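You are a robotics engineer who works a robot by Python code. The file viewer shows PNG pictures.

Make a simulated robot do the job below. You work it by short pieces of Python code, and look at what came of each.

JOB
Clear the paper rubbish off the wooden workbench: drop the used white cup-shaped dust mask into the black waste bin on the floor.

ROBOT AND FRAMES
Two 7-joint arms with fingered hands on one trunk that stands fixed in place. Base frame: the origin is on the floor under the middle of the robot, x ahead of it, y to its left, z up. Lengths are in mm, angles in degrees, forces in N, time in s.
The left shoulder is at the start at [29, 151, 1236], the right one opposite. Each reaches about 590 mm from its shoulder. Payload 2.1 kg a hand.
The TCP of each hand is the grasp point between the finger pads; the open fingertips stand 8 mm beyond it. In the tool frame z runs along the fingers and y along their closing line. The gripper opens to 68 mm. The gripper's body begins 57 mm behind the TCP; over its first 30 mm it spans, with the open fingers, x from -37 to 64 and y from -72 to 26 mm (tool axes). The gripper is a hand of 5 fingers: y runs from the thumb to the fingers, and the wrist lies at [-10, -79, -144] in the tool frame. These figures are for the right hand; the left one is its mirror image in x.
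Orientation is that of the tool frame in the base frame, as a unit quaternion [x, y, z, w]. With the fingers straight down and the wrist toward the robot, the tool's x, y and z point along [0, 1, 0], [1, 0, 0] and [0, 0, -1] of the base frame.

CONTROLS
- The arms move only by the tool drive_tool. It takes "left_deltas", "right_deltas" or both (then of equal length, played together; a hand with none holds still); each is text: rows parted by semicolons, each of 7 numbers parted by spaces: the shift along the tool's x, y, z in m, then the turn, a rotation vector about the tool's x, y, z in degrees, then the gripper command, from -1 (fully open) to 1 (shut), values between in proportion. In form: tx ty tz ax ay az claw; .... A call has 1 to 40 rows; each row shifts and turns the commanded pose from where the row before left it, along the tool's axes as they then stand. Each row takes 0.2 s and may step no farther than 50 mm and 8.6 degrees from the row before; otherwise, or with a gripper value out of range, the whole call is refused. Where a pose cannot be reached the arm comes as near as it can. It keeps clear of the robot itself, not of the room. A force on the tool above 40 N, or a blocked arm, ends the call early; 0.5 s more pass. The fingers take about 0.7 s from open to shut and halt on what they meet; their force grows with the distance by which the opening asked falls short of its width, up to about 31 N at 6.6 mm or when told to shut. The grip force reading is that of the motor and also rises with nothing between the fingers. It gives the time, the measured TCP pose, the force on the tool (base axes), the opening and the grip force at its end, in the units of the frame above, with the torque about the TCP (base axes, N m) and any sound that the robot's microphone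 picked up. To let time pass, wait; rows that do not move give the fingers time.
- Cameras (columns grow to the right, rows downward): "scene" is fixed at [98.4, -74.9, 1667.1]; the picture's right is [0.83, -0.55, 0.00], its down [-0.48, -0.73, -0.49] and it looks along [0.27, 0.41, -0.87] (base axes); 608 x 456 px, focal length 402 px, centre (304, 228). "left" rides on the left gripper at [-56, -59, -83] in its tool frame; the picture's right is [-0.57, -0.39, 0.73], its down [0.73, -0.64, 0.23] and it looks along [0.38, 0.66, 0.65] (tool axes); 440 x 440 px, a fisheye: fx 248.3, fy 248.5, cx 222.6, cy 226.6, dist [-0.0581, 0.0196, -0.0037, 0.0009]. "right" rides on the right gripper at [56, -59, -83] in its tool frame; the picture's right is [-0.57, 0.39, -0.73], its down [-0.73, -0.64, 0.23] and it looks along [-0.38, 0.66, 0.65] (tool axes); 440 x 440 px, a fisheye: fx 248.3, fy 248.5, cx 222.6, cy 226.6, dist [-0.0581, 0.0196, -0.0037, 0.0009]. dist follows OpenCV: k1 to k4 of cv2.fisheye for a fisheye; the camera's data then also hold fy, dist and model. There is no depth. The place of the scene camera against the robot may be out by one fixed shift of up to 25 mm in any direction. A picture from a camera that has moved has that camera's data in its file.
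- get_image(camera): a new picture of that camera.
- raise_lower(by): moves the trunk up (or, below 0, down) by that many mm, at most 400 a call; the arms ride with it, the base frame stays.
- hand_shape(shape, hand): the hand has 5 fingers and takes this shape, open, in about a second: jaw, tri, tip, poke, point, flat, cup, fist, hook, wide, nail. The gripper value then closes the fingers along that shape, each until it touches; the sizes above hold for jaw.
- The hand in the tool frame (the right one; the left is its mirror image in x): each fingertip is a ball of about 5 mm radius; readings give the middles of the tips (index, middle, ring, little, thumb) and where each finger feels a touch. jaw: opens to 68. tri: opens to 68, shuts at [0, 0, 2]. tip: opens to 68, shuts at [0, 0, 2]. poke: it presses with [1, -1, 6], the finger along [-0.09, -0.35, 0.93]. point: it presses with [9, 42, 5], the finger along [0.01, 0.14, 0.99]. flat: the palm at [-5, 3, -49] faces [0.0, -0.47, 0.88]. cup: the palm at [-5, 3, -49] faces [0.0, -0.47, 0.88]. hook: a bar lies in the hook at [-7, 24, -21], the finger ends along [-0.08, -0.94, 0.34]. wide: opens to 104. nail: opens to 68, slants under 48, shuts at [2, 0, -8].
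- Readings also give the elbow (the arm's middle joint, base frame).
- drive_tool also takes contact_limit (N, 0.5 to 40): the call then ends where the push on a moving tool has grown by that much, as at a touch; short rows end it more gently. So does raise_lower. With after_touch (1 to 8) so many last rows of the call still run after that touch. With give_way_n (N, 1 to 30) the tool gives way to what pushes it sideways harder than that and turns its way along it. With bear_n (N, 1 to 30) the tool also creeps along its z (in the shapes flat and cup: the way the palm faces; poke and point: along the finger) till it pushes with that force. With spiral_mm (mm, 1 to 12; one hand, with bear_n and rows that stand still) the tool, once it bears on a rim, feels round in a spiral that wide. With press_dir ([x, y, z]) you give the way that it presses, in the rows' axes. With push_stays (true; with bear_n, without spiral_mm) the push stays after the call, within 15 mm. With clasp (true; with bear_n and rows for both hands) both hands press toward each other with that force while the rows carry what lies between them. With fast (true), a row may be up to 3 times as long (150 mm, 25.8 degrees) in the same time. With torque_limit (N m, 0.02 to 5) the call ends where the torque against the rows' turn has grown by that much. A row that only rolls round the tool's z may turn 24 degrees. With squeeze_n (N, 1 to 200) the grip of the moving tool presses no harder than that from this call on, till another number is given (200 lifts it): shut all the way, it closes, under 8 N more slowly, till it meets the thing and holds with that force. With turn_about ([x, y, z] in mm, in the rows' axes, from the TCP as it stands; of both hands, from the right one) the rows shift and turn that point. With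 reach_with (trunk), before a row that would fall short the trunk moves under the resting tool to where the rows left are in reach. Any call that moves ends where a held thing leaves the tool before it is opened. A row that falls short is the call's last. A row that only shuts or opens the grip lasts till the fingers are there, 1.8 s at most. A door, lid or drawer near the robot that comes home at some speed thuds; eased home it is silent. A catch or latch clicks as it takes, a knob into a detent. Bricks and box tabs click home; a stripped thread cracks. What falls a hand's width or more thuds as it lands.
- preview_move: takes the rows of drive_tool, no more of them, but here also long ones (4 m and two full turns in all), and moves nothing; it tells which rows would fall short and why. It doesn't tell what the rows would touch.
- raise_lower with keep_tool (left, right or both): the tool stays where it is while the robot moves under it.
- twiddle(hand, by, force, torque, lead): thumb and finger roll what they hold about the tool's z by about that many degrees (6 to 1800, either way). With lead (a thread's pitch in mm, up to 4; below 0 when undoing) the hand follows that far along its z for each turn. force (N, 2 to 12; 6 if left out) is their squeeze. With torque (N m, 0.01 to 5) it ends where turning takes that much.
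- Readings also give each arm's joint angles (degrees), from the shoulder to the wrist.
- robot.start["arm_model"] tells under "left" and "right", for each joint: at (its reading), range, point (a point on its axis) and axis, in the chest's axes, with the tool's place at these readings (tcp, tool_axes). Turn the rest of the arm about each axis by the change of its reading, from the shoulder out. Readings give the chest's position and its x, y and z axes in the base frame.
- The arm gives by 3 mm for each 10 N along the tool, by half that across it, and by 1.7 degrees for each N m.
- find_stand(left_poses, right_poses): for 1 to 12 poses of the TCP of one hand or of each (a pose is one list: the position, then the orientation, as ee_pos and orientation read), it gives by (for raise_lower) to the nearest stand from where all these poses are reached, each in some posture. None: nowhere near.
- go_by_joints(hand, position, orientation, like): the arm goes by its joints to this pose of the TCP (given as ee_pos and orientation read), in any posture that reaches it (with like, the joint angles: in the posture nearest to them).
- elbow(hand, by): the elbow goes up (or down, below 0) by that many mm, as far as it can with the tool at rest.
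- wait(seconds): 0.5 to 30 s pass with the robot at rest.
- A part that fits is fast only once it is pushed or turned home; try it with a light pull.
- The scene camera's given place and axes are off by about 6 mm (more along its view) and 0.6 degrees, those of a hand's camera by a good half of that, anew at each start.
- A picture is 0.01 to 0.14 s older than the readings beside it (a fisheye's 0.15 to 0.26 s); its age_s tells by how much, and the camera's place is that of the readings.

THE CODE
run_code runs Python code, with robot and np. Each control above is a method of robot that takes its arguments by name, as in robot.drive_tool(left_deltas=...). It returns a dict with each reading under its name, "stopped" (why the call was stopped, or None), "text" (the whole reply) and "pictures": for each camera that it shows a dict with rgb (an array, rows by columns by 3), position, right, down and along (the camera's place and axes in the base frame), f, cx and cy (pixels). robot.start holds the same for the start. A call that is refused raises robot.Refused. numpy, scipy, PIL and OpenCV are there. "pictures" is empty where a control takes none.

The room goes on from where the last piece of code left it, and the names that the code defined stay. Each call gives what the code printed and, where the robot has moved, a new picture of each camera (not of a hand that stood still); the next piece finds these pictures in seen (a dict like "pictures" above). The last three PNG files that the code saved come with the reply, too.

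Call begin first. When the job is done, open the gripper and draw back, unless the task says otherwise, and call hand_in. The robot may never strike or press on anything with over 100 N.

Request:
begin()

```text
The code runs in /workdir/runs/start0.
time_s: 0.0
left_ee_pos: [275.1, 331.7, 1197.5]
left_orientation: [0.707, 0.708, -0.001, 0.0]
left_force: [0.4, 0.5, 1.1]
left_torque: [0.01, -0.04, 0.02]
left_grip_width: 67.6
left_finger_force: 0.1
left_shape: jaw
left_fingertips: [[-3.5, 38.4, 1.8], [7.8, 38.6, 2.8], [17.3, 38.5, 0.3], [27.6, 37.5, -12.2], [-0.4, -39.0, 1.1]]
left_joint angles: [14.2, 72.5, 34.3, 114.5, 78.6, -103.5, 14.3]
left_elbow: [58.4, 362.2, 1189.2]
right_ee_pos: [413.8, 16.2, 1235.1]
right_orientation: [0.707, 0.707, -0.002, 0.001]
right_force: [0.3, -0.1, 0.1]
right_torque: [0.02, 0.0, 0.02]
right_grip_width: 67.5
right_finger_force: 0.0
right_shape: jaw
right_fingertips: [[4.0, 37.9, 2.2], [-7.6, 38.7, 2.9], [-18.0, 39.0, 0.2], [-28.2, 36.9, -11.7], [0.5, -39.2, 1.0]]
right_joint angles: [95.9, 2.7, -53.6, 72.4, 45.9, -106.6, 51.7]
right_elbow: [245.0, -141.5, 1261.8]
trunk travel left (down, up): [-475.0, 429.0]
chest position: [14.6, 3.0, 1236.4]
chest axes: [[0.9991, 0.0003, -0.0428], [-0.0004, 1.0, -0.0021], [0.0428, 0.0021, 0.9991]]
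at 0 s; pictures: scene, right, left
```

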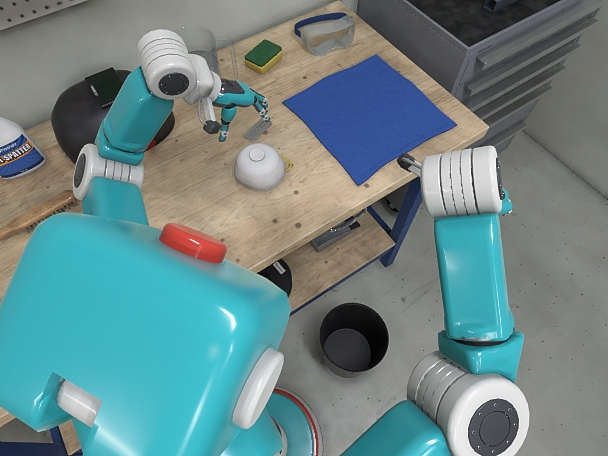

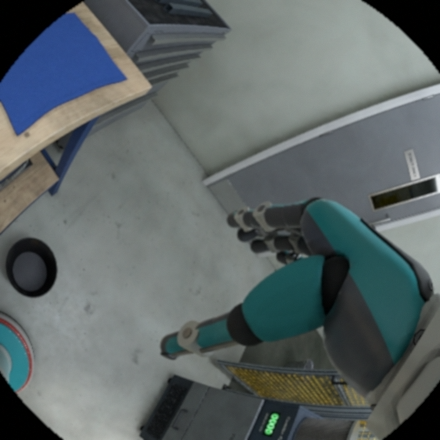

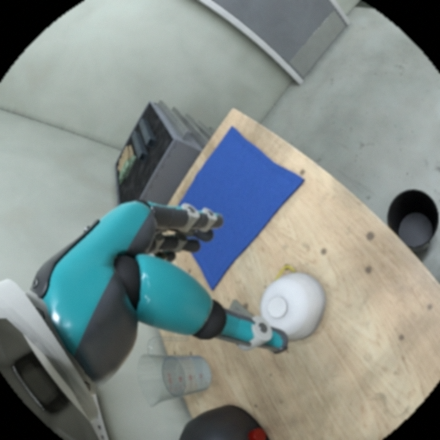

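```python
from PIL import Image
import cv2
S=robot.start
print(S.keys())
for k,p in S['pictures'].items():
    print(k,{a:b for a,b in p.items() if a!='rgb'})
print(S['arm_model'])
def crop(p,box,s,name):
    im=Image.fromarray(p['rgb']).crop(box)
    im=im.resize((im.width*s,im.height*s),Image.BICUBIC); im.save(name)
crop(S['pictures']['scene'],(200,90,340,220),7,'a.png')
crop(S['pictures']['left'],(210,240,350,370),7,'b.png')
crop(S['pictures']['scene'],(0,0,608,456),2,'c.png')
```

```text
dict_keys(['stopped', 'text', 'time_s', 'left_ee_pos', 'left_orientation', 'left_force', 'left_torque', 'left_grip_width', 'left_finger_force', 'left_shape', 'left_fingertips', 'left_joint angles', 'left_elbow', 'right_ee_pos', 'right_orientation', 'right_force', 'right_torque', 'right_grip_width', 'right_finger_force', 'right_shape', 'right_fingertips', 'right_joint angles', 'right_elbow', 'trunk travel left (down, up)', 'chest position', 'chest axes', 'pictures', 'arm_model'])
scene {'position': array([  98.4,  -74.9, 1667.1]), 'right': array([ 0.8321, -0.5546,  0.    ]), 'down': array([-0.4837, -0.7258, -0.4891]), 'along': array([ 0.2713,  0.407 , -0.8722]), 'f': 401.6, 'cx': 304.0, 'cy': 228.0, 'age_s': 0.088}
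right {'position': array([ 356.2,   72. , 1316.4]), 'right': array([ 0.3898, -0.5644,  0.7277]), 'down': array([-0.6393, -0.7347, -0.2273]), 'along': array([ 0.6629, -0.3765, -0.6472]), 'f': 248.3, 'cx': 222.6, 'cy': 226.6, 'fy': 248.5, 'dist': array([-0.0581,  0.0196, -0.0037,  0.0009]), 'model': 'fisheye', 'age_s': 0.207}
left {'position': array([ 216. ,  276.1, 1280.2]), 'right': array([-0.3873, -0.5671, -0.7269]), 'down': array([-0.6403,  0.7327, -0.2304]), 'along': array([ 0.6632,  0.3762, -0.647 ]), 'f': 248.3, 'cx': 222.6, 'cy': 226.6, 'fy': 248.5, 'dist': array([-0.0581,  0.0196, -0.0037,  0.0009]), 'model': 'fisheye', 'age_s': 0.208}
{'left': {'at': [14.16, 72.53, 34.26, 114.46, 78.55, -103.55, 14.33], 'range': [[-66.0, 170.0], [-23.0, 147.0], [-147.0, 147.0], [2.0, 144.0], [-164.0, 164.0], [-115.0, 115.0], [-172.0, 172.0]], 'point': [[15.4, 89.1, 0.3], [15.4, 148.2, 0.4], [20.3, 210.8, -18.5], [48.5, 360.9, -44.2], [94.5, 369.1, 7.1], [173.5, 335.8, 114.0], [208.6, 335.9, 71.6]], 'axis': [[0.0001, -1.0, -0.0021], [0.9687, -0.0004, 0.2482], [-0.0744, -0.9545, 0.2887], [0.741, -0.2467, -0.6245], [-0.5766, 0.2428, -0.7801], [-0.1901, -0.9685, -0.1609], [-0.6374, -0.0029, 0.7705]], 'slides': [False, False, False, False, False, False, False], 'tcp': [259.2, 326.4, -26.1], 'tool_axes': [[-0.0006, 1.0, 0.0032], [0.999, 0.0004, 0.0453], [0.0453, 0.0033, -0.999]]}, 'right': {'at': [95.94, 2.73, -53.56, 72.44, 45.86, -106.58, 51.68], 'range': [[-66.0, 170.0], [-23.0, 147.0], [-147.0, 147.0], [2.0, 144.0], [-164.0, 164.0], [-115.0, 115.0], [-172.0, 172.0]], 'point': [[15.4, -94.3, -0.1], [15.4, -153.5, -0.2], [80.5, -156.6, 6.8], [231.7, -143.6, 38.3], [273.6, -102.5, 75.1], [311.3, 0.4, 157.4], [346.4, 0.6, 115.0]], 'axis': [[0.0001, -1.0, -0.0021], [0.1071, 0.0021, -0.9942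], [0.9931, -0.0478, 0.1069], [-0.1143, -0.595, 0.7956], [0.2752, 0.7505, 0.6008], [0.6054, -0.6208, 0.4982], [0.6372, 0.003, -0.7707]], 'slides': [False, False, False, False, False, False, False], 'tcp': [397.0, 10.8, 17.3], 'tool_axes': [[-0.0013, 1.0, 0.0029], [0.999, 0.0012, 0.0451], [0.0451, 0.0029, -0.999]]}}
at 0 s; pictures: a.png, b.png, c.png
```

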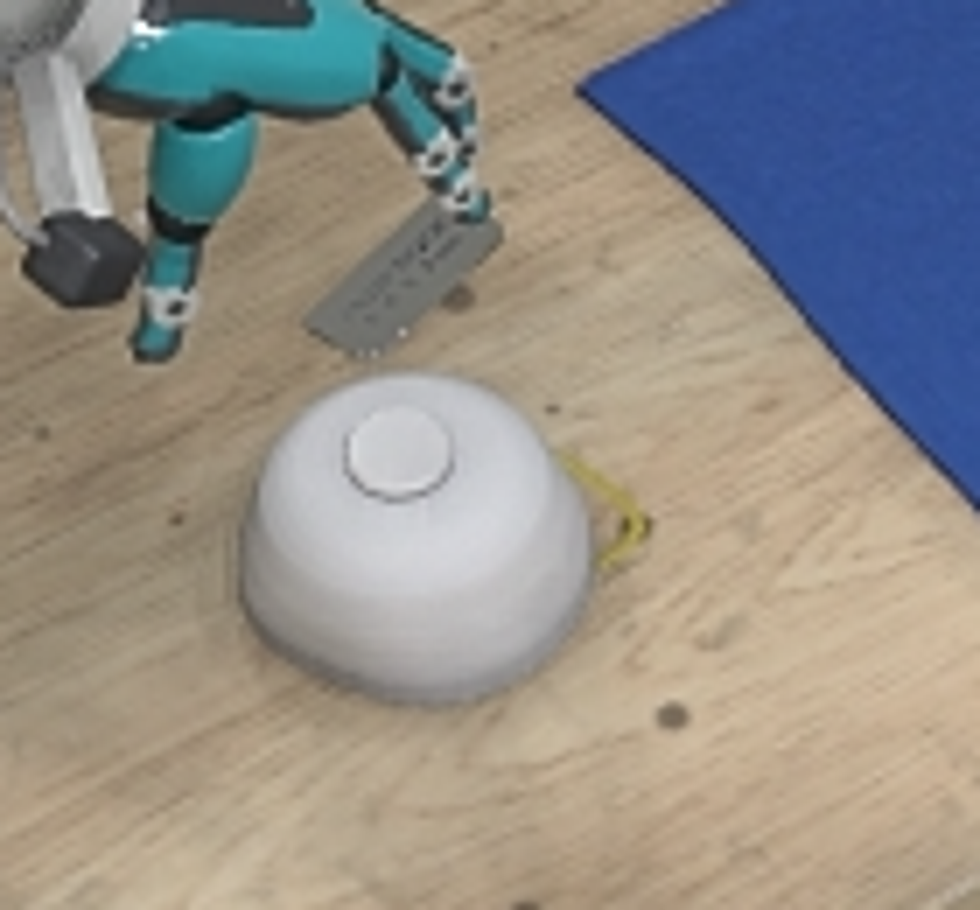

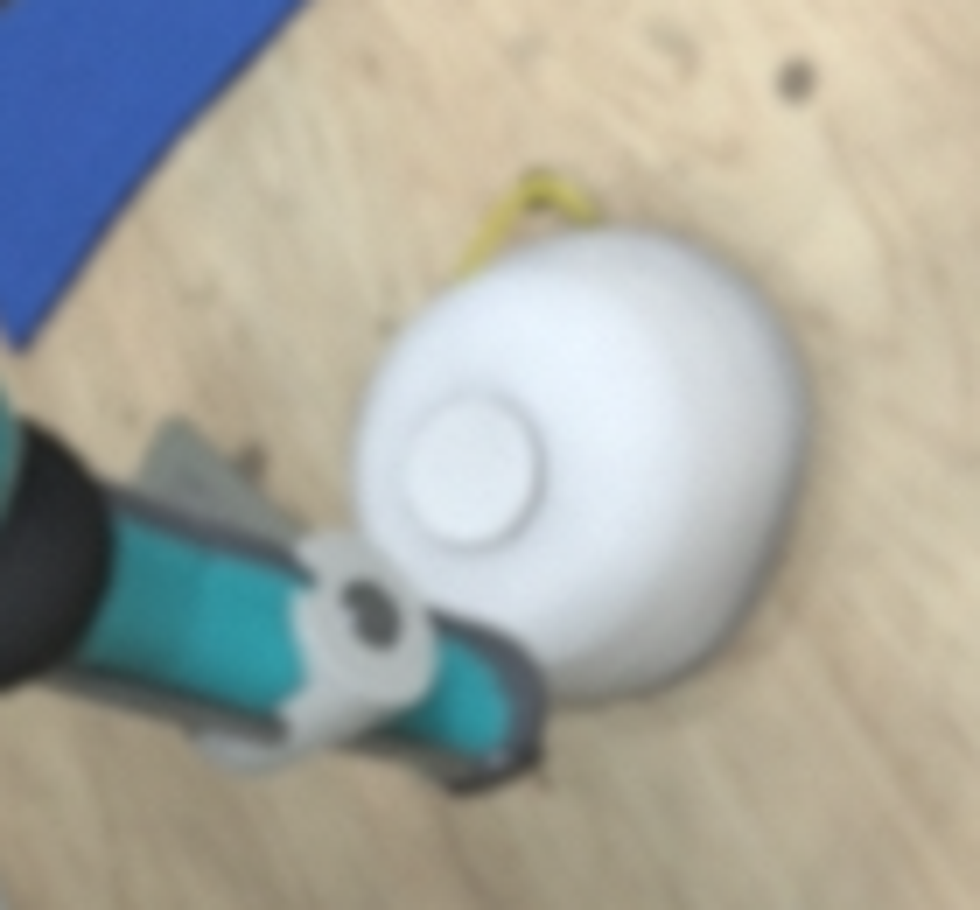

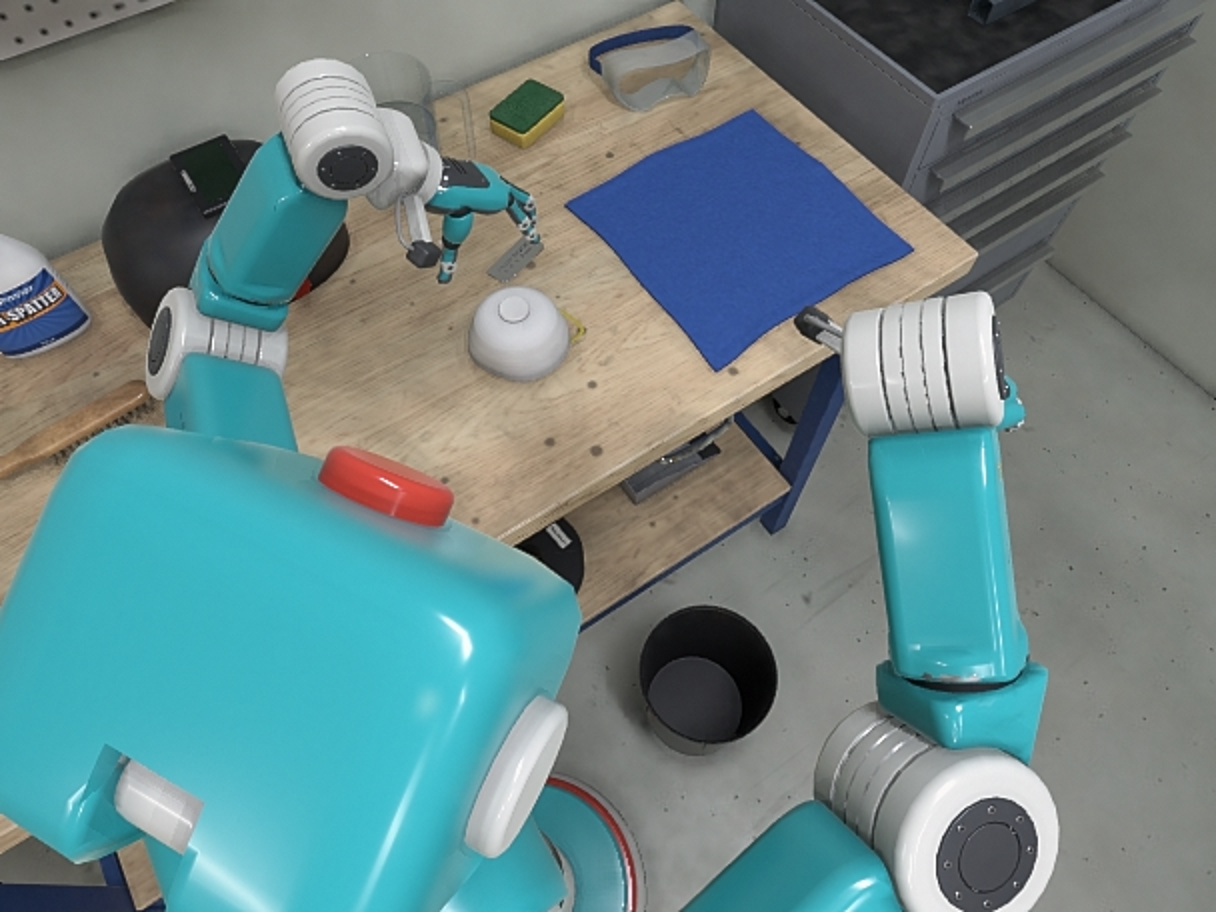

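```python
from scipy.spatial.transform import Rotation as Rot
np.set_printoptions(precision=1,suppress=True)
def ray(p,u,v):
    if p.get('model')=='fisheye':
        K=np.array([[p['f'],0,p['cx']],[0,p['fy'],p['cy']],[0,0,1]])
        xd=(u-p['cx'])/p['f']; yd=(v-p['cy'])/p['fy']
        td=np.hypot(xd,yd); t=td; k=p['dist']
        for i in range(30):
            t=td/(1+k[0]*t**2+k[1]*t**4+k[2]*t**6+k[3]*t**8)
        d=np.array([np.sin(t)*xd/td,np.sin(t)*yd/td,np.cos(t)])
    else:
        d=np.array([(u-p['cx'])/p['f'],(v-p['cy'])/p['f'],1])
    w=d[0]*p['right']+d[1]*p['down']+d[2]*p['along']
    return np.array(p['position']),w/np.linalg.norm(w)
def proj(p,X):
    X=np.array(X,float)-p['position']
    x,y,z=X@p['right'],X@p['down'],X@p['along']
    if p.get('model')=='fisheye':
        r=np.hypot(x,y);t=np.arctan2(r,z);k=p['dist']
        td=t*(1+k[0]*t**2+k[1]*t**4+k[2]*t**6+k[3]*t**8)
        return np.array([p['cx']+p['f']*td*x/r,p['cy']+p['fy']*td*y/r])
    return np.array([p['cx']+p['f']*x/z,p['cy']+p['f']*y/z])
def tri(*rs):
    A=np.zeros((3,3));b=np.zeros(3)
    for o,d in rs:
        M=np.eye(3)-np.outer(d,d);A+=M;b+=M@o
    X=np.linalg.solve(A,b)
    return X,[round(float(np.linalg.norm(np.cross(X-o,d))),1) for o,d in rs]
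def onz(p,u,v,z):
    o,d=ray(p,u,v);return o+d*(z-o[2])/d[2]
P=S['pictures'];sc,L,Rr=P['scene'],P['left'],P['right']
print('valve',tri(ray(sc,200+400/7-.5,90+450/7-.5),ray(L,210+472/7-.5,240+470/7-.5)))
print('knot',tri(ray(sc,200+672/7-.5,90+716/7-.5),ray(L,210+795/7-.5,240+78/7-.5)))
print('strap',tri(ray(sc,200+640/7-.5,90+525/7-.5),ray(L,210+540/7-.5,240+185/7-.5)))
print('cloth c',tri(ray(sc,358.5,185),ray(L,304,181),ray(Rr,17,134)))
print('cloth c2',tri(ray(sc,456.5,124),ray(L,233,126),ray(Rr,126,79)))
print('cloth c3',tri(ray(sc,282.5,102.5),ray(L,212.5,289.5)))
print('bench corner',tri(ray(sc,488,127),ray(L,234,108),ray(Rr,151,86)))
print('bin rim c',tri(ray(sc,354,337),ray(Rr,31.5,267),ray(L,414,218)))
print('bin bottom c',tri(ray(sc,347,349),ray(Rr,30,271),ray(L,416,230)))
crop(Rr,(0,220,80,310),9,'a.png');crop(L,(370,175,440,270),9,'b.png');crop(sc,(300,290,410,390),8,'c.png')
```

```text
valve (array([ 304.8,  400.9, 1054.2]), [0.5, 0.5])
knot (array([357.1, 344.3, 951.3]), [1.6, 1.6])
strap (array([379.5, 399.7, 966.8]), [1.4, 1.4])
cloth c (array([505.6, 295.1, 904.5]), [10.3, 3.3, 8.3])
cloth c2 (array([818.2, 300.9, 908.8]), [13.5, 6.5, 9.8])
cloth c3 (array([467.9, 570.2, 955.6]), [8.3, 8.3])
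bench corner (array([880.6, 253.2, 906.1]), [11.6, 6.9, 9.2])
bin rim c (array([433.9, 109.8, 296.6]), [8.2, 10.1, 5.3])
bin bottom c (array([429.5, 111.9, 111.9]), [10.5, 12.8, 5.3])
at 0 s; pictures: a.png, b.png, c.png
```

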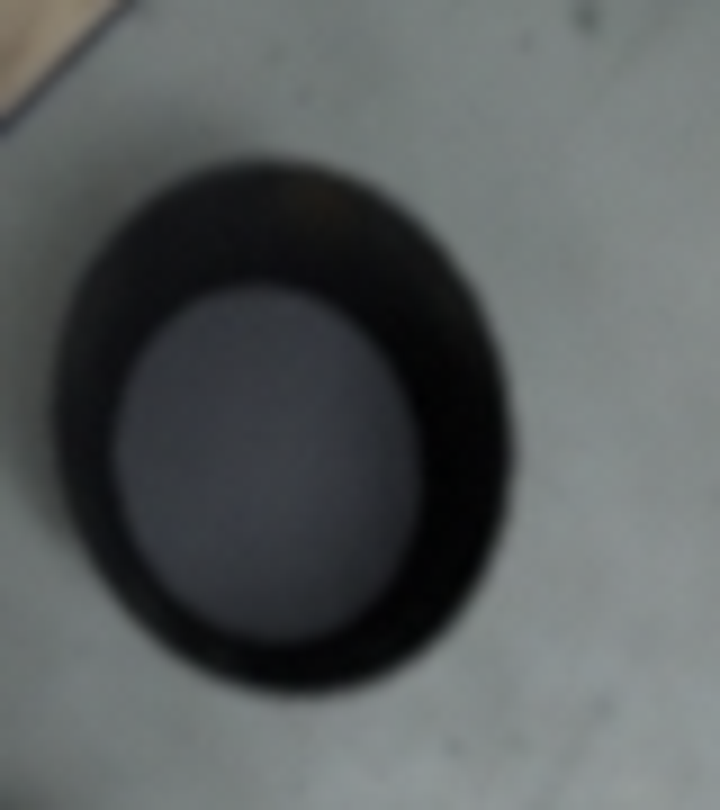

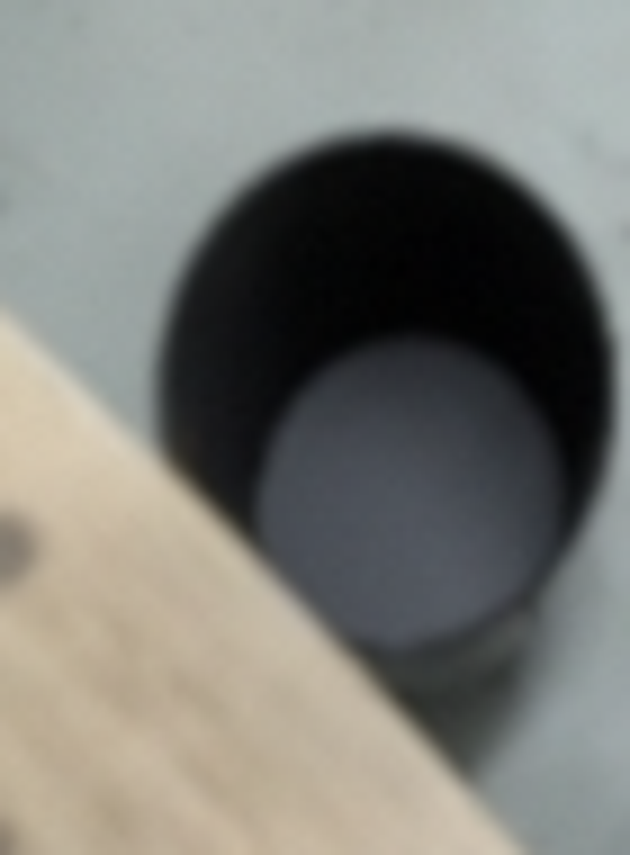

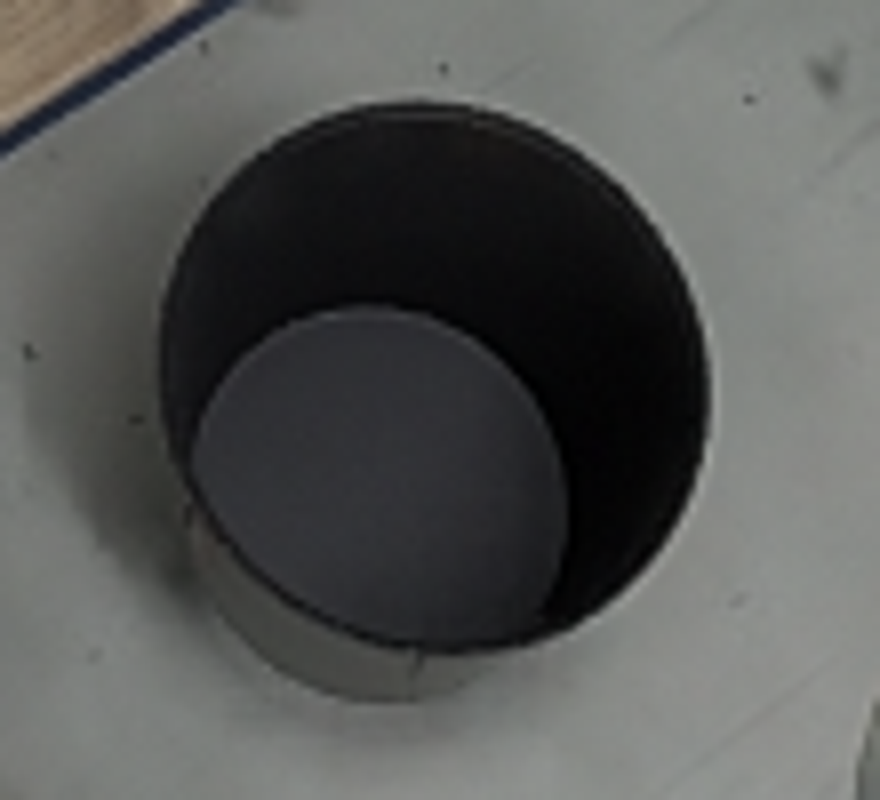

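```python
last=S
def pose(h,r=None):
    r=r or last
    return np.array(r[h+'_ee_pos'],float),Rot.from_quat(r[h+'_orientation'])
def rows_to(p0,R0,p1,R1,g,step=25,ang=5,n=None):
    p1=np.array(p1,float)
    dR=(R0.inv()*R1).as_rotvec()
    n=n or max(1,int(np.ceil(max(np.linalg.norm(p1-p0)/step,np.degrees(np.linalg.norm(dR))/ang))))
    rows=[]
    for i in range(n):
        Ri=R0*Rot.from_rotvec(dR*i/n)
        t=Ri.inv().apply((p1-p0)/n)/1000
        rows.append(list(t)+list(np.degrees(dR/n))+[g])
    return rows
def fmt(rows): return '; '.join(' '.join('%.5f'%x for x in r) for r in rows)
def show(r,h):
    print('stopped',r['stopped'],'t',r.get('time_s'))
    for k in ['ee_pos','orientation','force','grip_width','finger_force','joint angles','elbow']:
        print(' ',k,r.get(h+'_'+k))
def mv(h,p1,R1=None,g=-1,step=25,ang=5,prev=False,**kw):
    global last
    p0,R0=pose(h)
    rows=rows_to(p0,R0,p1,R0 if R1 is None else R1,g,step,ang)
    if prev:
        print(robot.preview_move(**{h+'_deltas':fmt(rows)})['text']);return
    r=robot.drive_tool(**{h+'_deltas':fmt(rows)},**kw)
    last=r;show(r,h);return r
def img(c):
    r=robot.get_image(camera=c);return r['pictures'][c]
def Rdown(yaw=0):
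    return Rot.from_euler('z',yaw,degrees=True)*Rot.from_matrix(np.array([[0,1,0],[1,0,0],[0,0,-1]]).T)
mv('left',[380,330,1197],prev=True)
mv('left',[200,400,1197],prev=True)
mv('left',[230,240,1150],prev=True)
```

```text
every row is in reach
left fingertips at the last pose, as now bent (base frame): [[417.0, 324.0, 1194.0], [418.0, 335.0, 1193.0], [418.0, 346.0, 1196.0], [416.0, 356.0, 1208.0], [340.0, 328.0, 1195.0]]
every row is in reach
left fingertips at the last pose, as now bent (base frame): [[237.0, 395.0, 1194.0], [238.0, 406.0, 1193.0], [238.0, 417.0, 1196.0], [236.0, 427.0, 1208.0], [160.0, 399.0, 1195.0]]
left hand would fall short: row 5 (row 5: joint 4 at its end (1 is at the shoulder); short by 15.0 mm and 0.0 degrees; the last pose is in reach with the trunk moved by -50.0 mm; with reach_with the robot looks for a place from which the rows are in reach)
left fingertips at the last pose, as now bent (base frame): [[267.0, 235.0, 1147.0], [268.0, 246.0, 1146.0], [268.0, 257.0, 1149.0], [266.0, 267.0, 1161.0], [190.0, 239.0, 1148.0]]
at 0 s; pictures: scene
```

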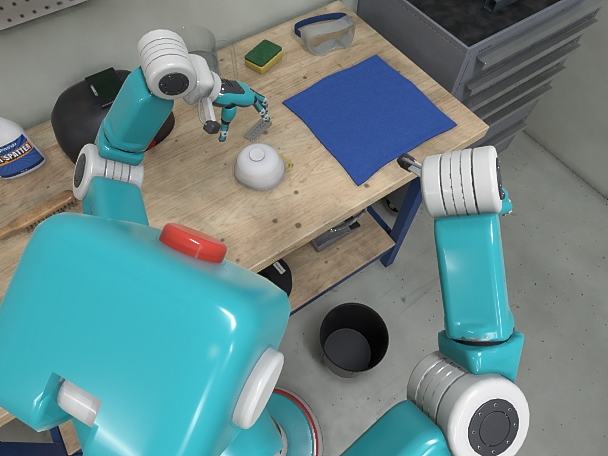

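```python
views=[L]
r=mv('left',[390,300,1197]); robot.wait(seconds=0.5); views.append(img('left'))
r=mv('left',[230,430,1197]); robot.wait(seconds=0.5); views.append(img('left'))
crop(views[1],(0,0,440,440),2,'a.png');crop(views[2],(0,0,440,440),2,'b.png')
```

```text
stopped None t 2.3
  ee_pos [390.3, 298.1, 1196.9]
  orientation [0.707, 0.708, 0.001, -0.001]
  force [0.0, 0.1, -0.1]
  grip_width 67.7
  finger_force 0.0
  joint angles [-22.7, 122.7, 25.2, 89.8, 108.9, -50.8, 17.2]
  elbow [102.2, 330.4, 1340.7]
stopped None t 5.1
  ee_pos [228.6, 431.3, 1195.4]
  orientation [0.707, 0.708, 0.0, 0.001]
  force [-0.2, 0.4, -0.2]
  grip_width 67.7
  finger_force 0.1
  joint angles [6.7, 69.4, 57.2, 92.9, 72.5, -112.4, -15.6]
  elbow [47.5, 365.2, 1178.7]
at 6 s; pictures: scene, left, a.png, b.png
```

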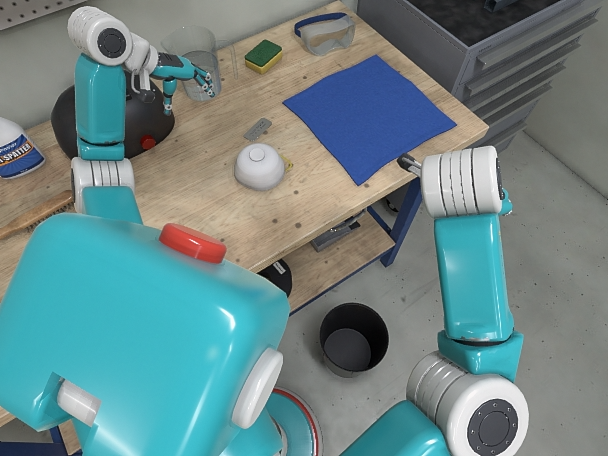

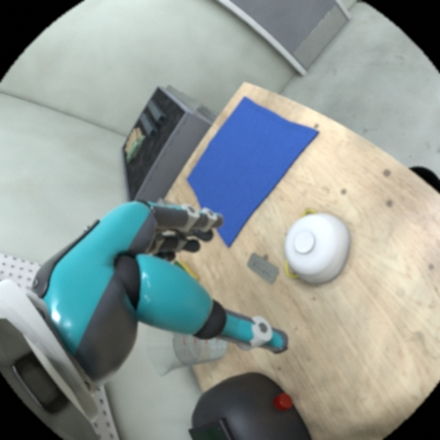

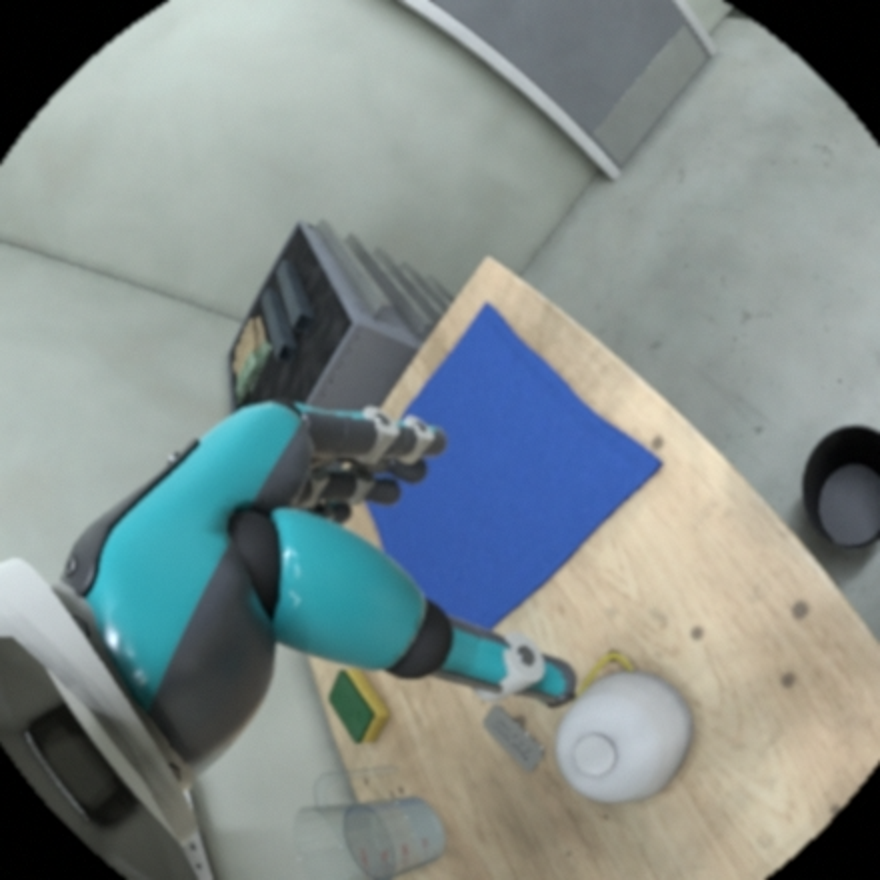

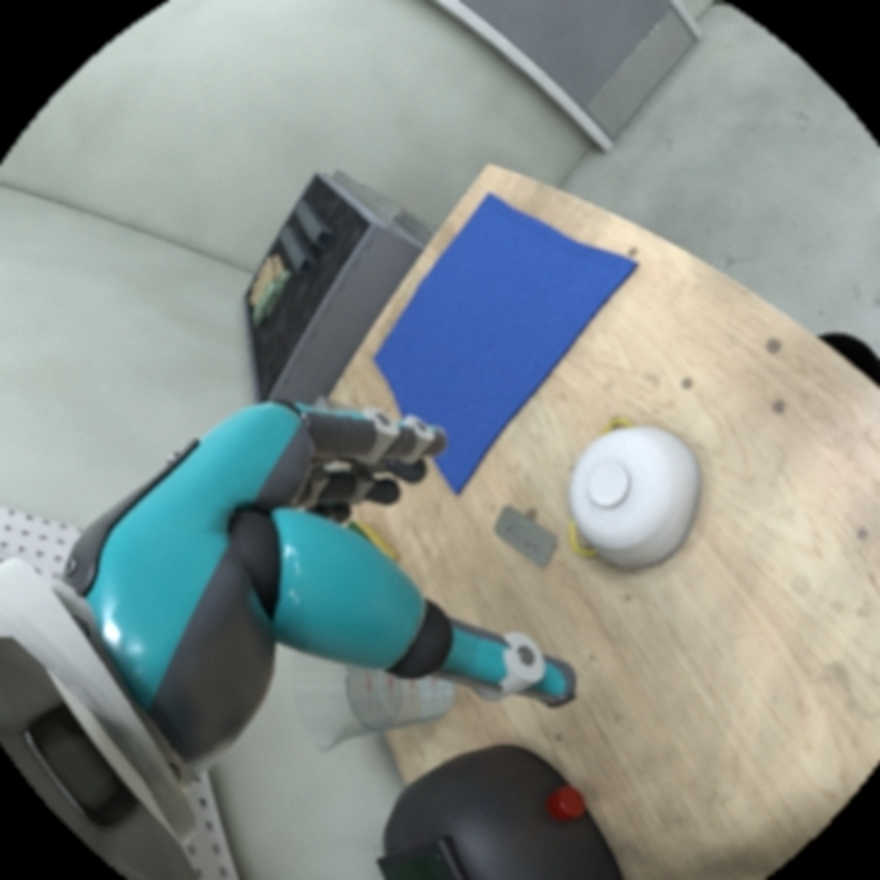

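```python
V=views
def h(u,v): return (u/2-.25,v/2-.25)
print('valve',tri(ray(L,210+472/7-.5,240+470/7-.5),ray(V[1],*h(594,755)),ray(V[2],*h(608,483))))
print('knot',tri(ray(L,210+795/7-.5,240+78/7-.5),ray(V[1],*h(697,633)),ray(V[2],*h(687,383))))
print('knot2',tri(ray(L,370,236),ray(V[1],*h(800,609)),ray(V[2],*h(773,346))))
print('knot3',tri(ray(L,368.5,269.5),ray(V[1],*h(788,680)),ray(V[2],*h(779,407))))
print('cloth c',tri(ray(L,304,181),ray(V[1],*h(662,464)),ray(V[2],*h(638,264))))
print('cloth c2',tri(ray(L,233,126),ray(V[1],*h(488,302)),ray(V[2],*h(491,194))))
print('corner',tri(ray(L,234,108),ray(V[1],*h(488,256)),ray(V[2],*h(489,164))))
crop(V[1],(255,305,365,415),8,'a.png');crop(V[2],(260,190,370,300),8,'b.png')
```

```text
valve (array([343.5, 455.1, 957.3]), [0.4, 1.1, 1.3])
knot (array([381.8, 356.6, 896.4]), [0.9, 1.6, 1.5])
knot2 (array([338.3, 281.7, 894.7]), [0.4, 1.5, 1.9])
knot3 (array([301.1, 319.3, 895.9]), [0.6, 1.2, 1.6])
cloth c (array([509.2, 291.9, 897.2]), [0.8, 1.4, 1.1])
cloth c2 (array([841.7, 299.7, 886.7]), [1.1, 0.7, 0.6])
corner (array([909.9, 251. , 883.1]), [1.8, 0.9, 2.5])
at 6 s; pictures: a.png, b.png
```

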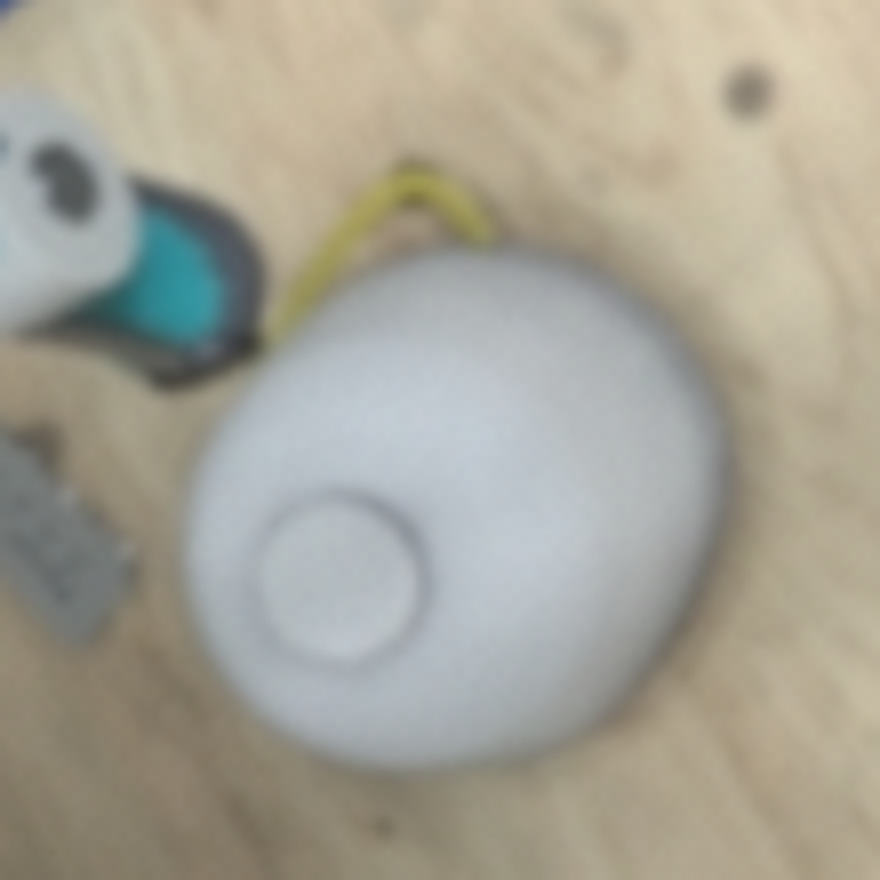

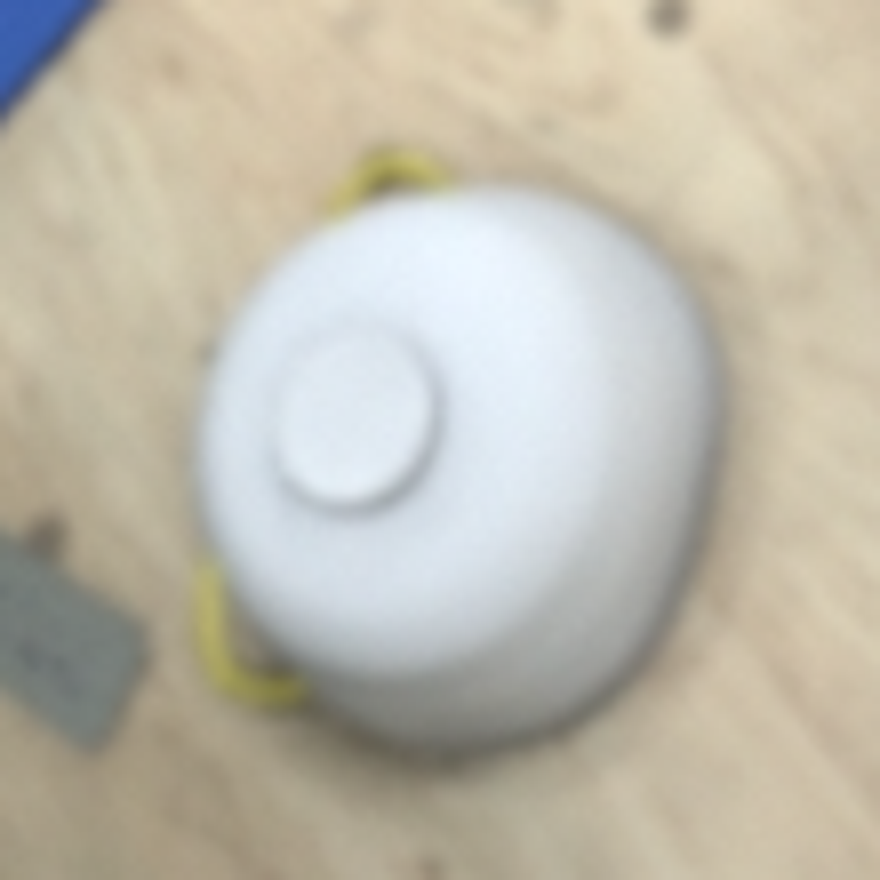

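```python
def projN(p,X):
    X=X-np.array(p['position'])
    x,y,z=X@p['right'],X@p['down'],X@p['along']
    if p.get('model')=='fisheye':
        r=np.hypot(x,y);t=np.arctan2(r,z);k=p['dist']
        td=t*(1+k[0]*t**2+k[1]*t**4+k[2]*t**6+k[3]*t**8)
        return p['cx']+p['f']*td*x/r,p['cy']+p['fy']*td*y/r
    return p['cx']+p['f']*x/z,p['cy']+p['f']*y/z
def ortho(p,cx,cy,z,half=100,s=3,grid=20):
    n=int(2*half*s)
    ii,jj=np.mgrid[0:n,0:n]
    X=np.stack([cx-half+jj/s,cy+half-ii/s,np.full(ii.shape,z,float)],-1)
    u,v=projN(p,X)
    im=cv2.remap(p['rgb'],u.astype('f4'),v.astype('f4'),cv2.INTER_CUBIC).copy()
    for x in range(int(np.ceil((cx-half)/grid))*grid,int(cx+half),grid):
        j=int((x-cx+half)*s);cv2.line(im,(j,0),(j,n),(255,0,0),1) if False else None
        cv2.putText(im,str(x),(j-12,10),0,.35,(255,0,0),1)
        for y in range(int(np.ceil((cy-half)/grid))*grid,int(cy+half),grid):
            i=int((cy+half-y)*s);cv2.circle(im,(j,i),1,(255,0,0),-1)
    for y in range(int(np.ceil((cy-half)/grid))*grid,int(cy+half),grid):
        i=int((cy+half-y)*s);cv2.putText(im,str(y),(0,i+4),0,.35,(255,0,0),1)
    return im
ims=[ortho(p,350,460,897) for p in [V[0],V[1],V[2],sc]]
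Image.fromarray(np.vstack([np.hstack(ims[:2]),np.hstack(ims[2:])])).save('a.png')
```

```text
at 6 s; pictures: a.png
```

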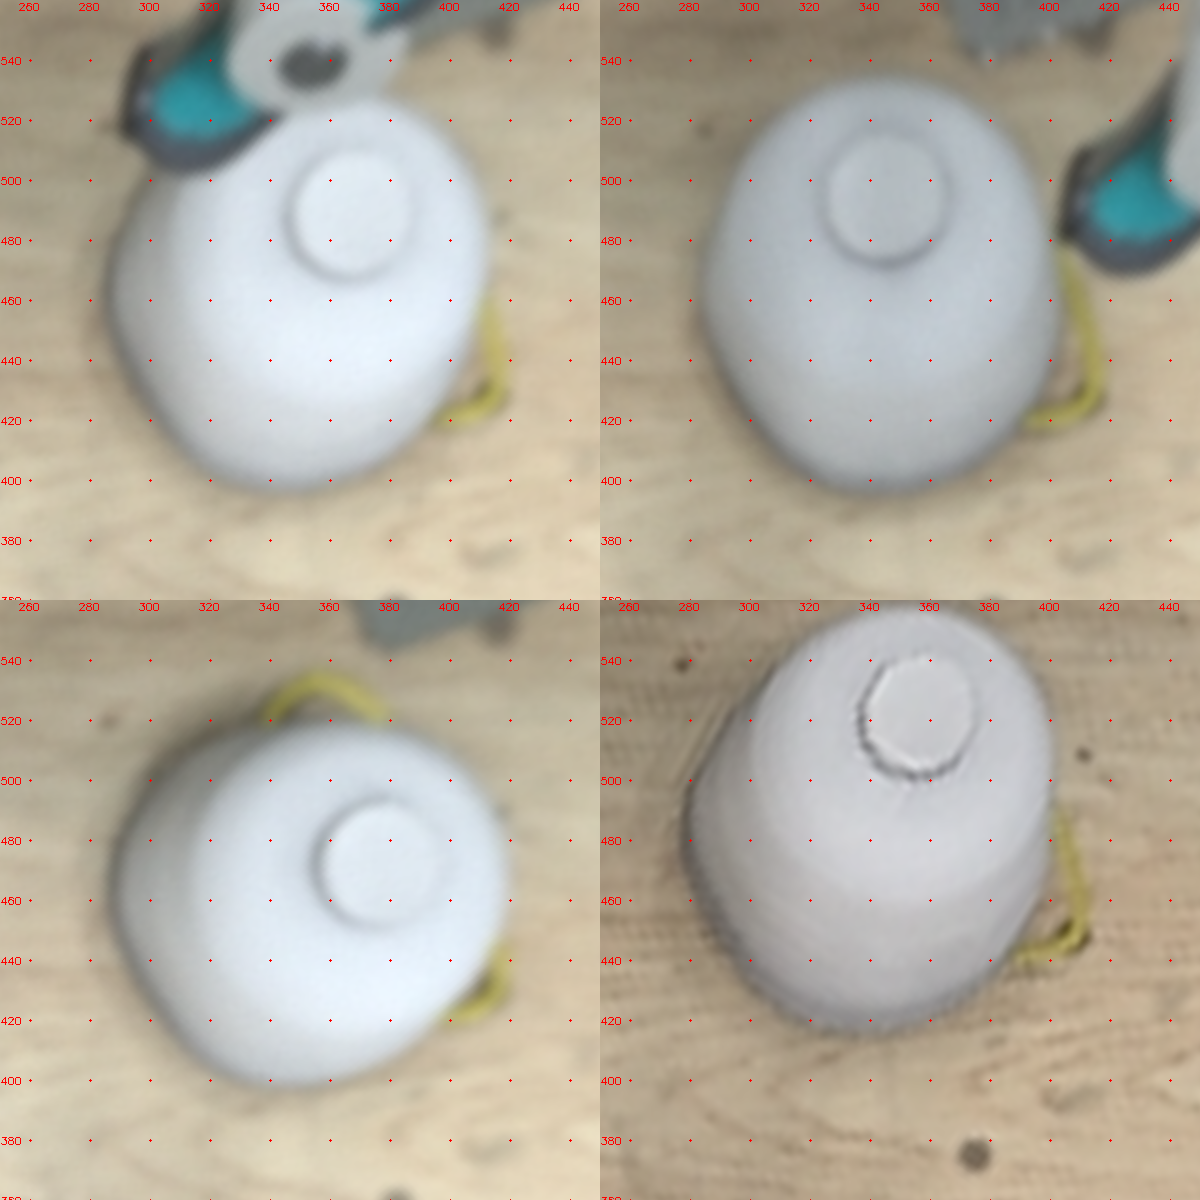

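```python
for p,yaw in [([240,370,1000],0),([220,400,980],0),([300,330,980],30),([344,456,1000],35),([344,456,930],35)]:
    print(p,yaw);mv('left',p,Rdown(yaw),prev=True)
ims=[ortho(p,300,500,897,half=400,s=1,grid=100) for p in [V[2],sc]]
Image.fromarray(np.hstack(ims)).save('a.png')
```

```text
[240, 370, 1000] 0
every row is in reach
left fingertips at the last pose, as now bent (base frame): [[277.0, 365.0, 999.0], [278.0, 376.0, 998.0], [278.0, 387.0, 1001.0], [276.0, 397.0, 1014.0], [200.0, 370.0, 1000.0]]
[220, 400, 980] 0
every row is in reach
left fingertips at the last pose, as now bent (base frame): [[257.0, 396.0, 979.0], [258.0, 407.0, 978.0], [258.0, 418.0, 981.0], [256.0, 428.0, 994.0], [180.0, 400.0, 980.0]]
[300, 330, 980] 30
every row is in reach
left fingertips at the last pose, as now bent (base frame): [[334.0, 345.0, 978.0], [330.0, 355.0, 977.0], [324.0, 365.0, 980.0], [318.0, 372.0, 993.0], [266.0, 310.0, 979.0]]
[344, 456, 1000] 35
every row is in reach
left fingertips at the last pose, as now bent (base frame): [[377.0, 474.0, 998.0], [372.0, 484.0, 997.0], [365.0, 493.0, 1000.0], [358.0, 500.0, 1014.0], [312.0, 433.0, 1000.0]]
[344, 456, 930] 35
every row is in reach
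left fingertips at the last pose, as now bent (base frame): [[377.0, 474.0, 929.0], [372.0, 484.0, 928.0], [365.0, 493.0, 931.0], [358.0, 500.0, 944.0], [312.0, 433.0, 930.0]]
at 6 s; pictures: scene, a.png
```

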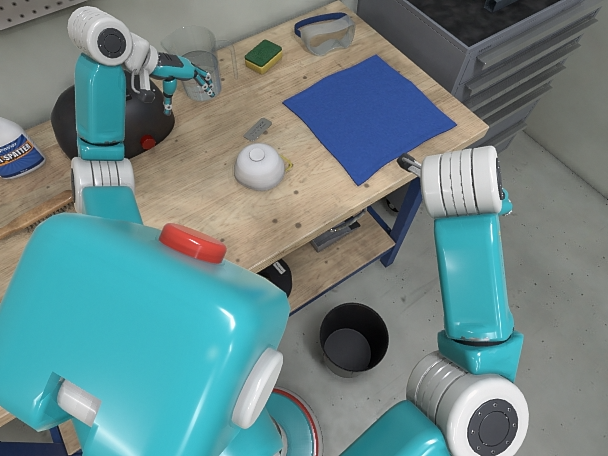

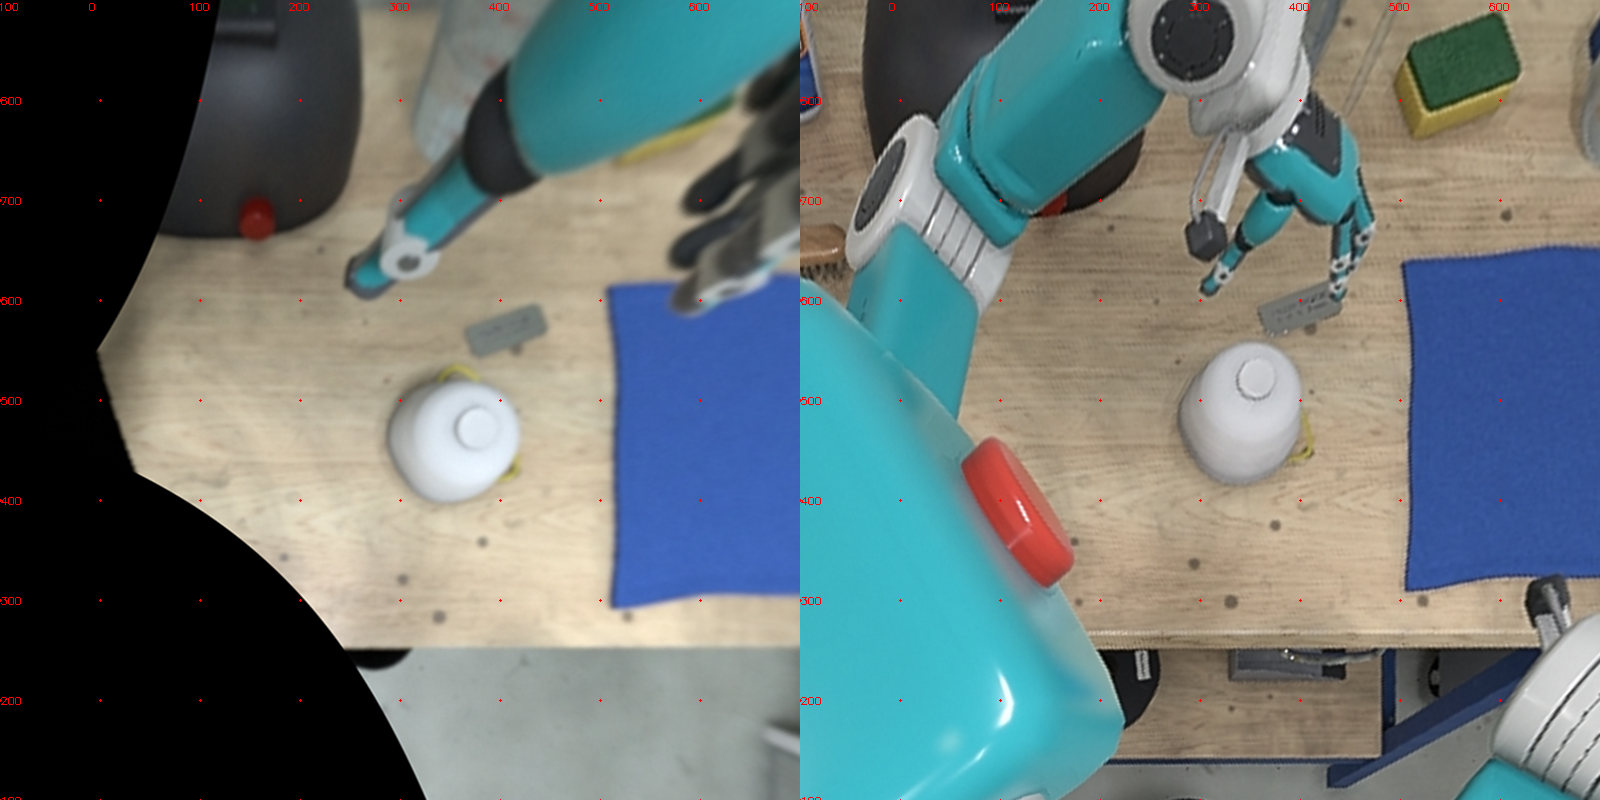

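```python
r=mv('left',[200,430,1060],Rdown(0),contact_limit=10) if False else mv('left',[200,430,1060],Rdown(0))
r=mv('left',[195,440,975],Rdown(0),step=15); robot.wait(seconds=0.5); views.append(img('left'))
crop(views[-1],(0,0,440,440),2,'a.png')
```

```text
stopped None t 7.8
  ee_pos [200.6, 429.7, 1058.9]
  orientation [0.707, 0.708, 0.0, 0.001]
  force [-0.8, -0.8, 1.0]
  grip_width 67.7
  finger_force 0.2
  joint angles [-17.8, 43.9, 65.7, 103.3, 67.5, -94.9, -28.8]
  elbow [-10.1, 318.2, 1097.7]
stopped None t 9.4
  ee_pos [194.7, 440.1, 975.6]
  orientation [0.707, 0.708, 0.0, 0.001]
  force [0.5, -0.4, 0.7]
  grip_width 67.7
  finger_force 0.1
  joint angles [-18.0, 35.5, 59.3, 92.2, 63.3, -81.6, -43.1]
  elbow [-16.3, 296.0, 1076.5]
at 10 s; pictures: scene, left, a.png
```

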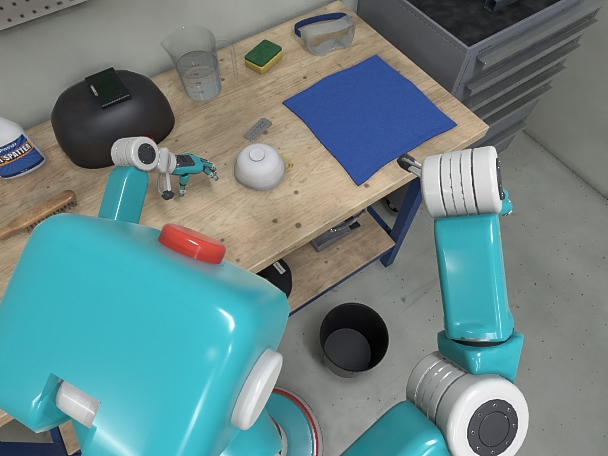

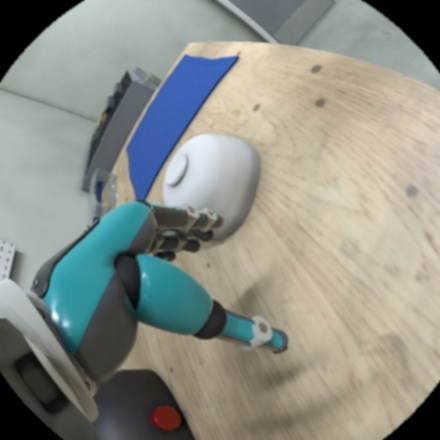

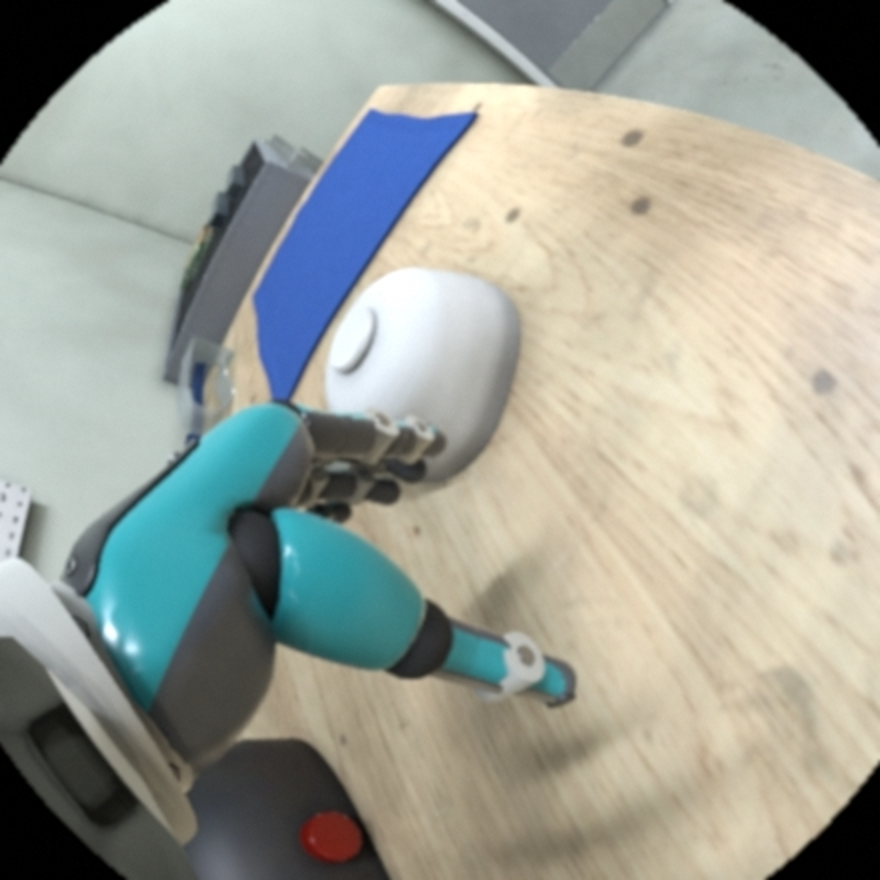

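```python
r=mv('left',[195,490,950],Rdown(0),step=15); robot.wait(seconds=0.5); views.append(img('left'))
r=mv('left',[210,380,960],Rdown(35),step=15)
r=mv('left',[260,330,950],Rdown(70),step=15); robot.wait(seconds=0.5); views.append(img('left'))
C=np.array([344,456.])
def side(p,half=100,s=3):
    d=C-np.array(p['position'])[:2];d/=np.linalg.norm(d);e=np.array([d[1],-d[0]])
    n=2*half*s;ii,jj=np.mgrid[0:n*3//4,0:n]
    a=-half+jj/s;z=1000-ii/s
    X=np.stack([C[0]+a*e[0],C[1]+a*e[1],z],-1)
    u,v=projN(p,X)
    im=cv2.remap(p['rgb'],u.astype('f4'),v.astype('f4'),cv2.INTER_CUBIC).copy()
    for aa in range(-80,81,20):
        cv2.putText(im,str(aa),((aa+half)*s-8,10),0,.35,(255,0,0),1)
        for zz in range(860,1000,20):
            cv2.circle(im,((aa+half)*s,(1000-zz)*s),1,(255,0,0),-1)
            cv2.putText(im,str(zz),(0,(1000-zz)*s+4),0,.35,(255,0,0),1)
    print('view dir',np.degrees(np.arctan2(d[1],d[0])),p['position'])
    return im
Image.fromarray(np.hstack([side(views[-2]),side(views[-1])])).save('a.png')
crop(views[-2],(0,0,440,440),2,'b.png')
```

```text
stopped None t 11.1
  ee_pos [194.0, 490.8, 950.9]
  orientation [0.707, 0.707, -0.002, -0.003]
  force [0.1, 0.9, -0.4]
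  grip_width 67.7
  finger_force 0.1
  joint angles [-10.4, 45.1, 55.3, 64.8, 66.0, -75.7, -58.6]
  elbow [11.2, 319.5, 1096.6]
stopped None t 13.8
  ee_pos [210.5, 379.3, 960.6]
  orientation [0.463, 0.886, 0.001, 0.001]
  force [-0.2, 0.6, -0.1]
  grip_width 67.7
  finger_force 0.0
  joint angles [-15.2, 15.3, 48.4, 120.3, 25.3, -79.7, 1.4]
  elbow [-18.0, 224.7, 1031.9]
stopped None t 15.9
  ee_pos [259.4, 330.2, 950.7]
  orientation [0.173, 0.985, -0.001, -0.001]
  force [-0.2, -0.8, 0.6]
  grip_width 67.7
  finger_force 0.1
  joint angles [-1.8, 12.2, 21.1, 118.4, -15.6, -94.8, 47.4]
  elbow [38.6, 204.5, 1022.4]
view dir 5.8845869034197325 [ 135.4  434.5 1035.6]
view dir 75.38375158138376 [ 291.4  254.3 1032.6]
at 16 s; pictures: scene, left, a.png, b.png
```

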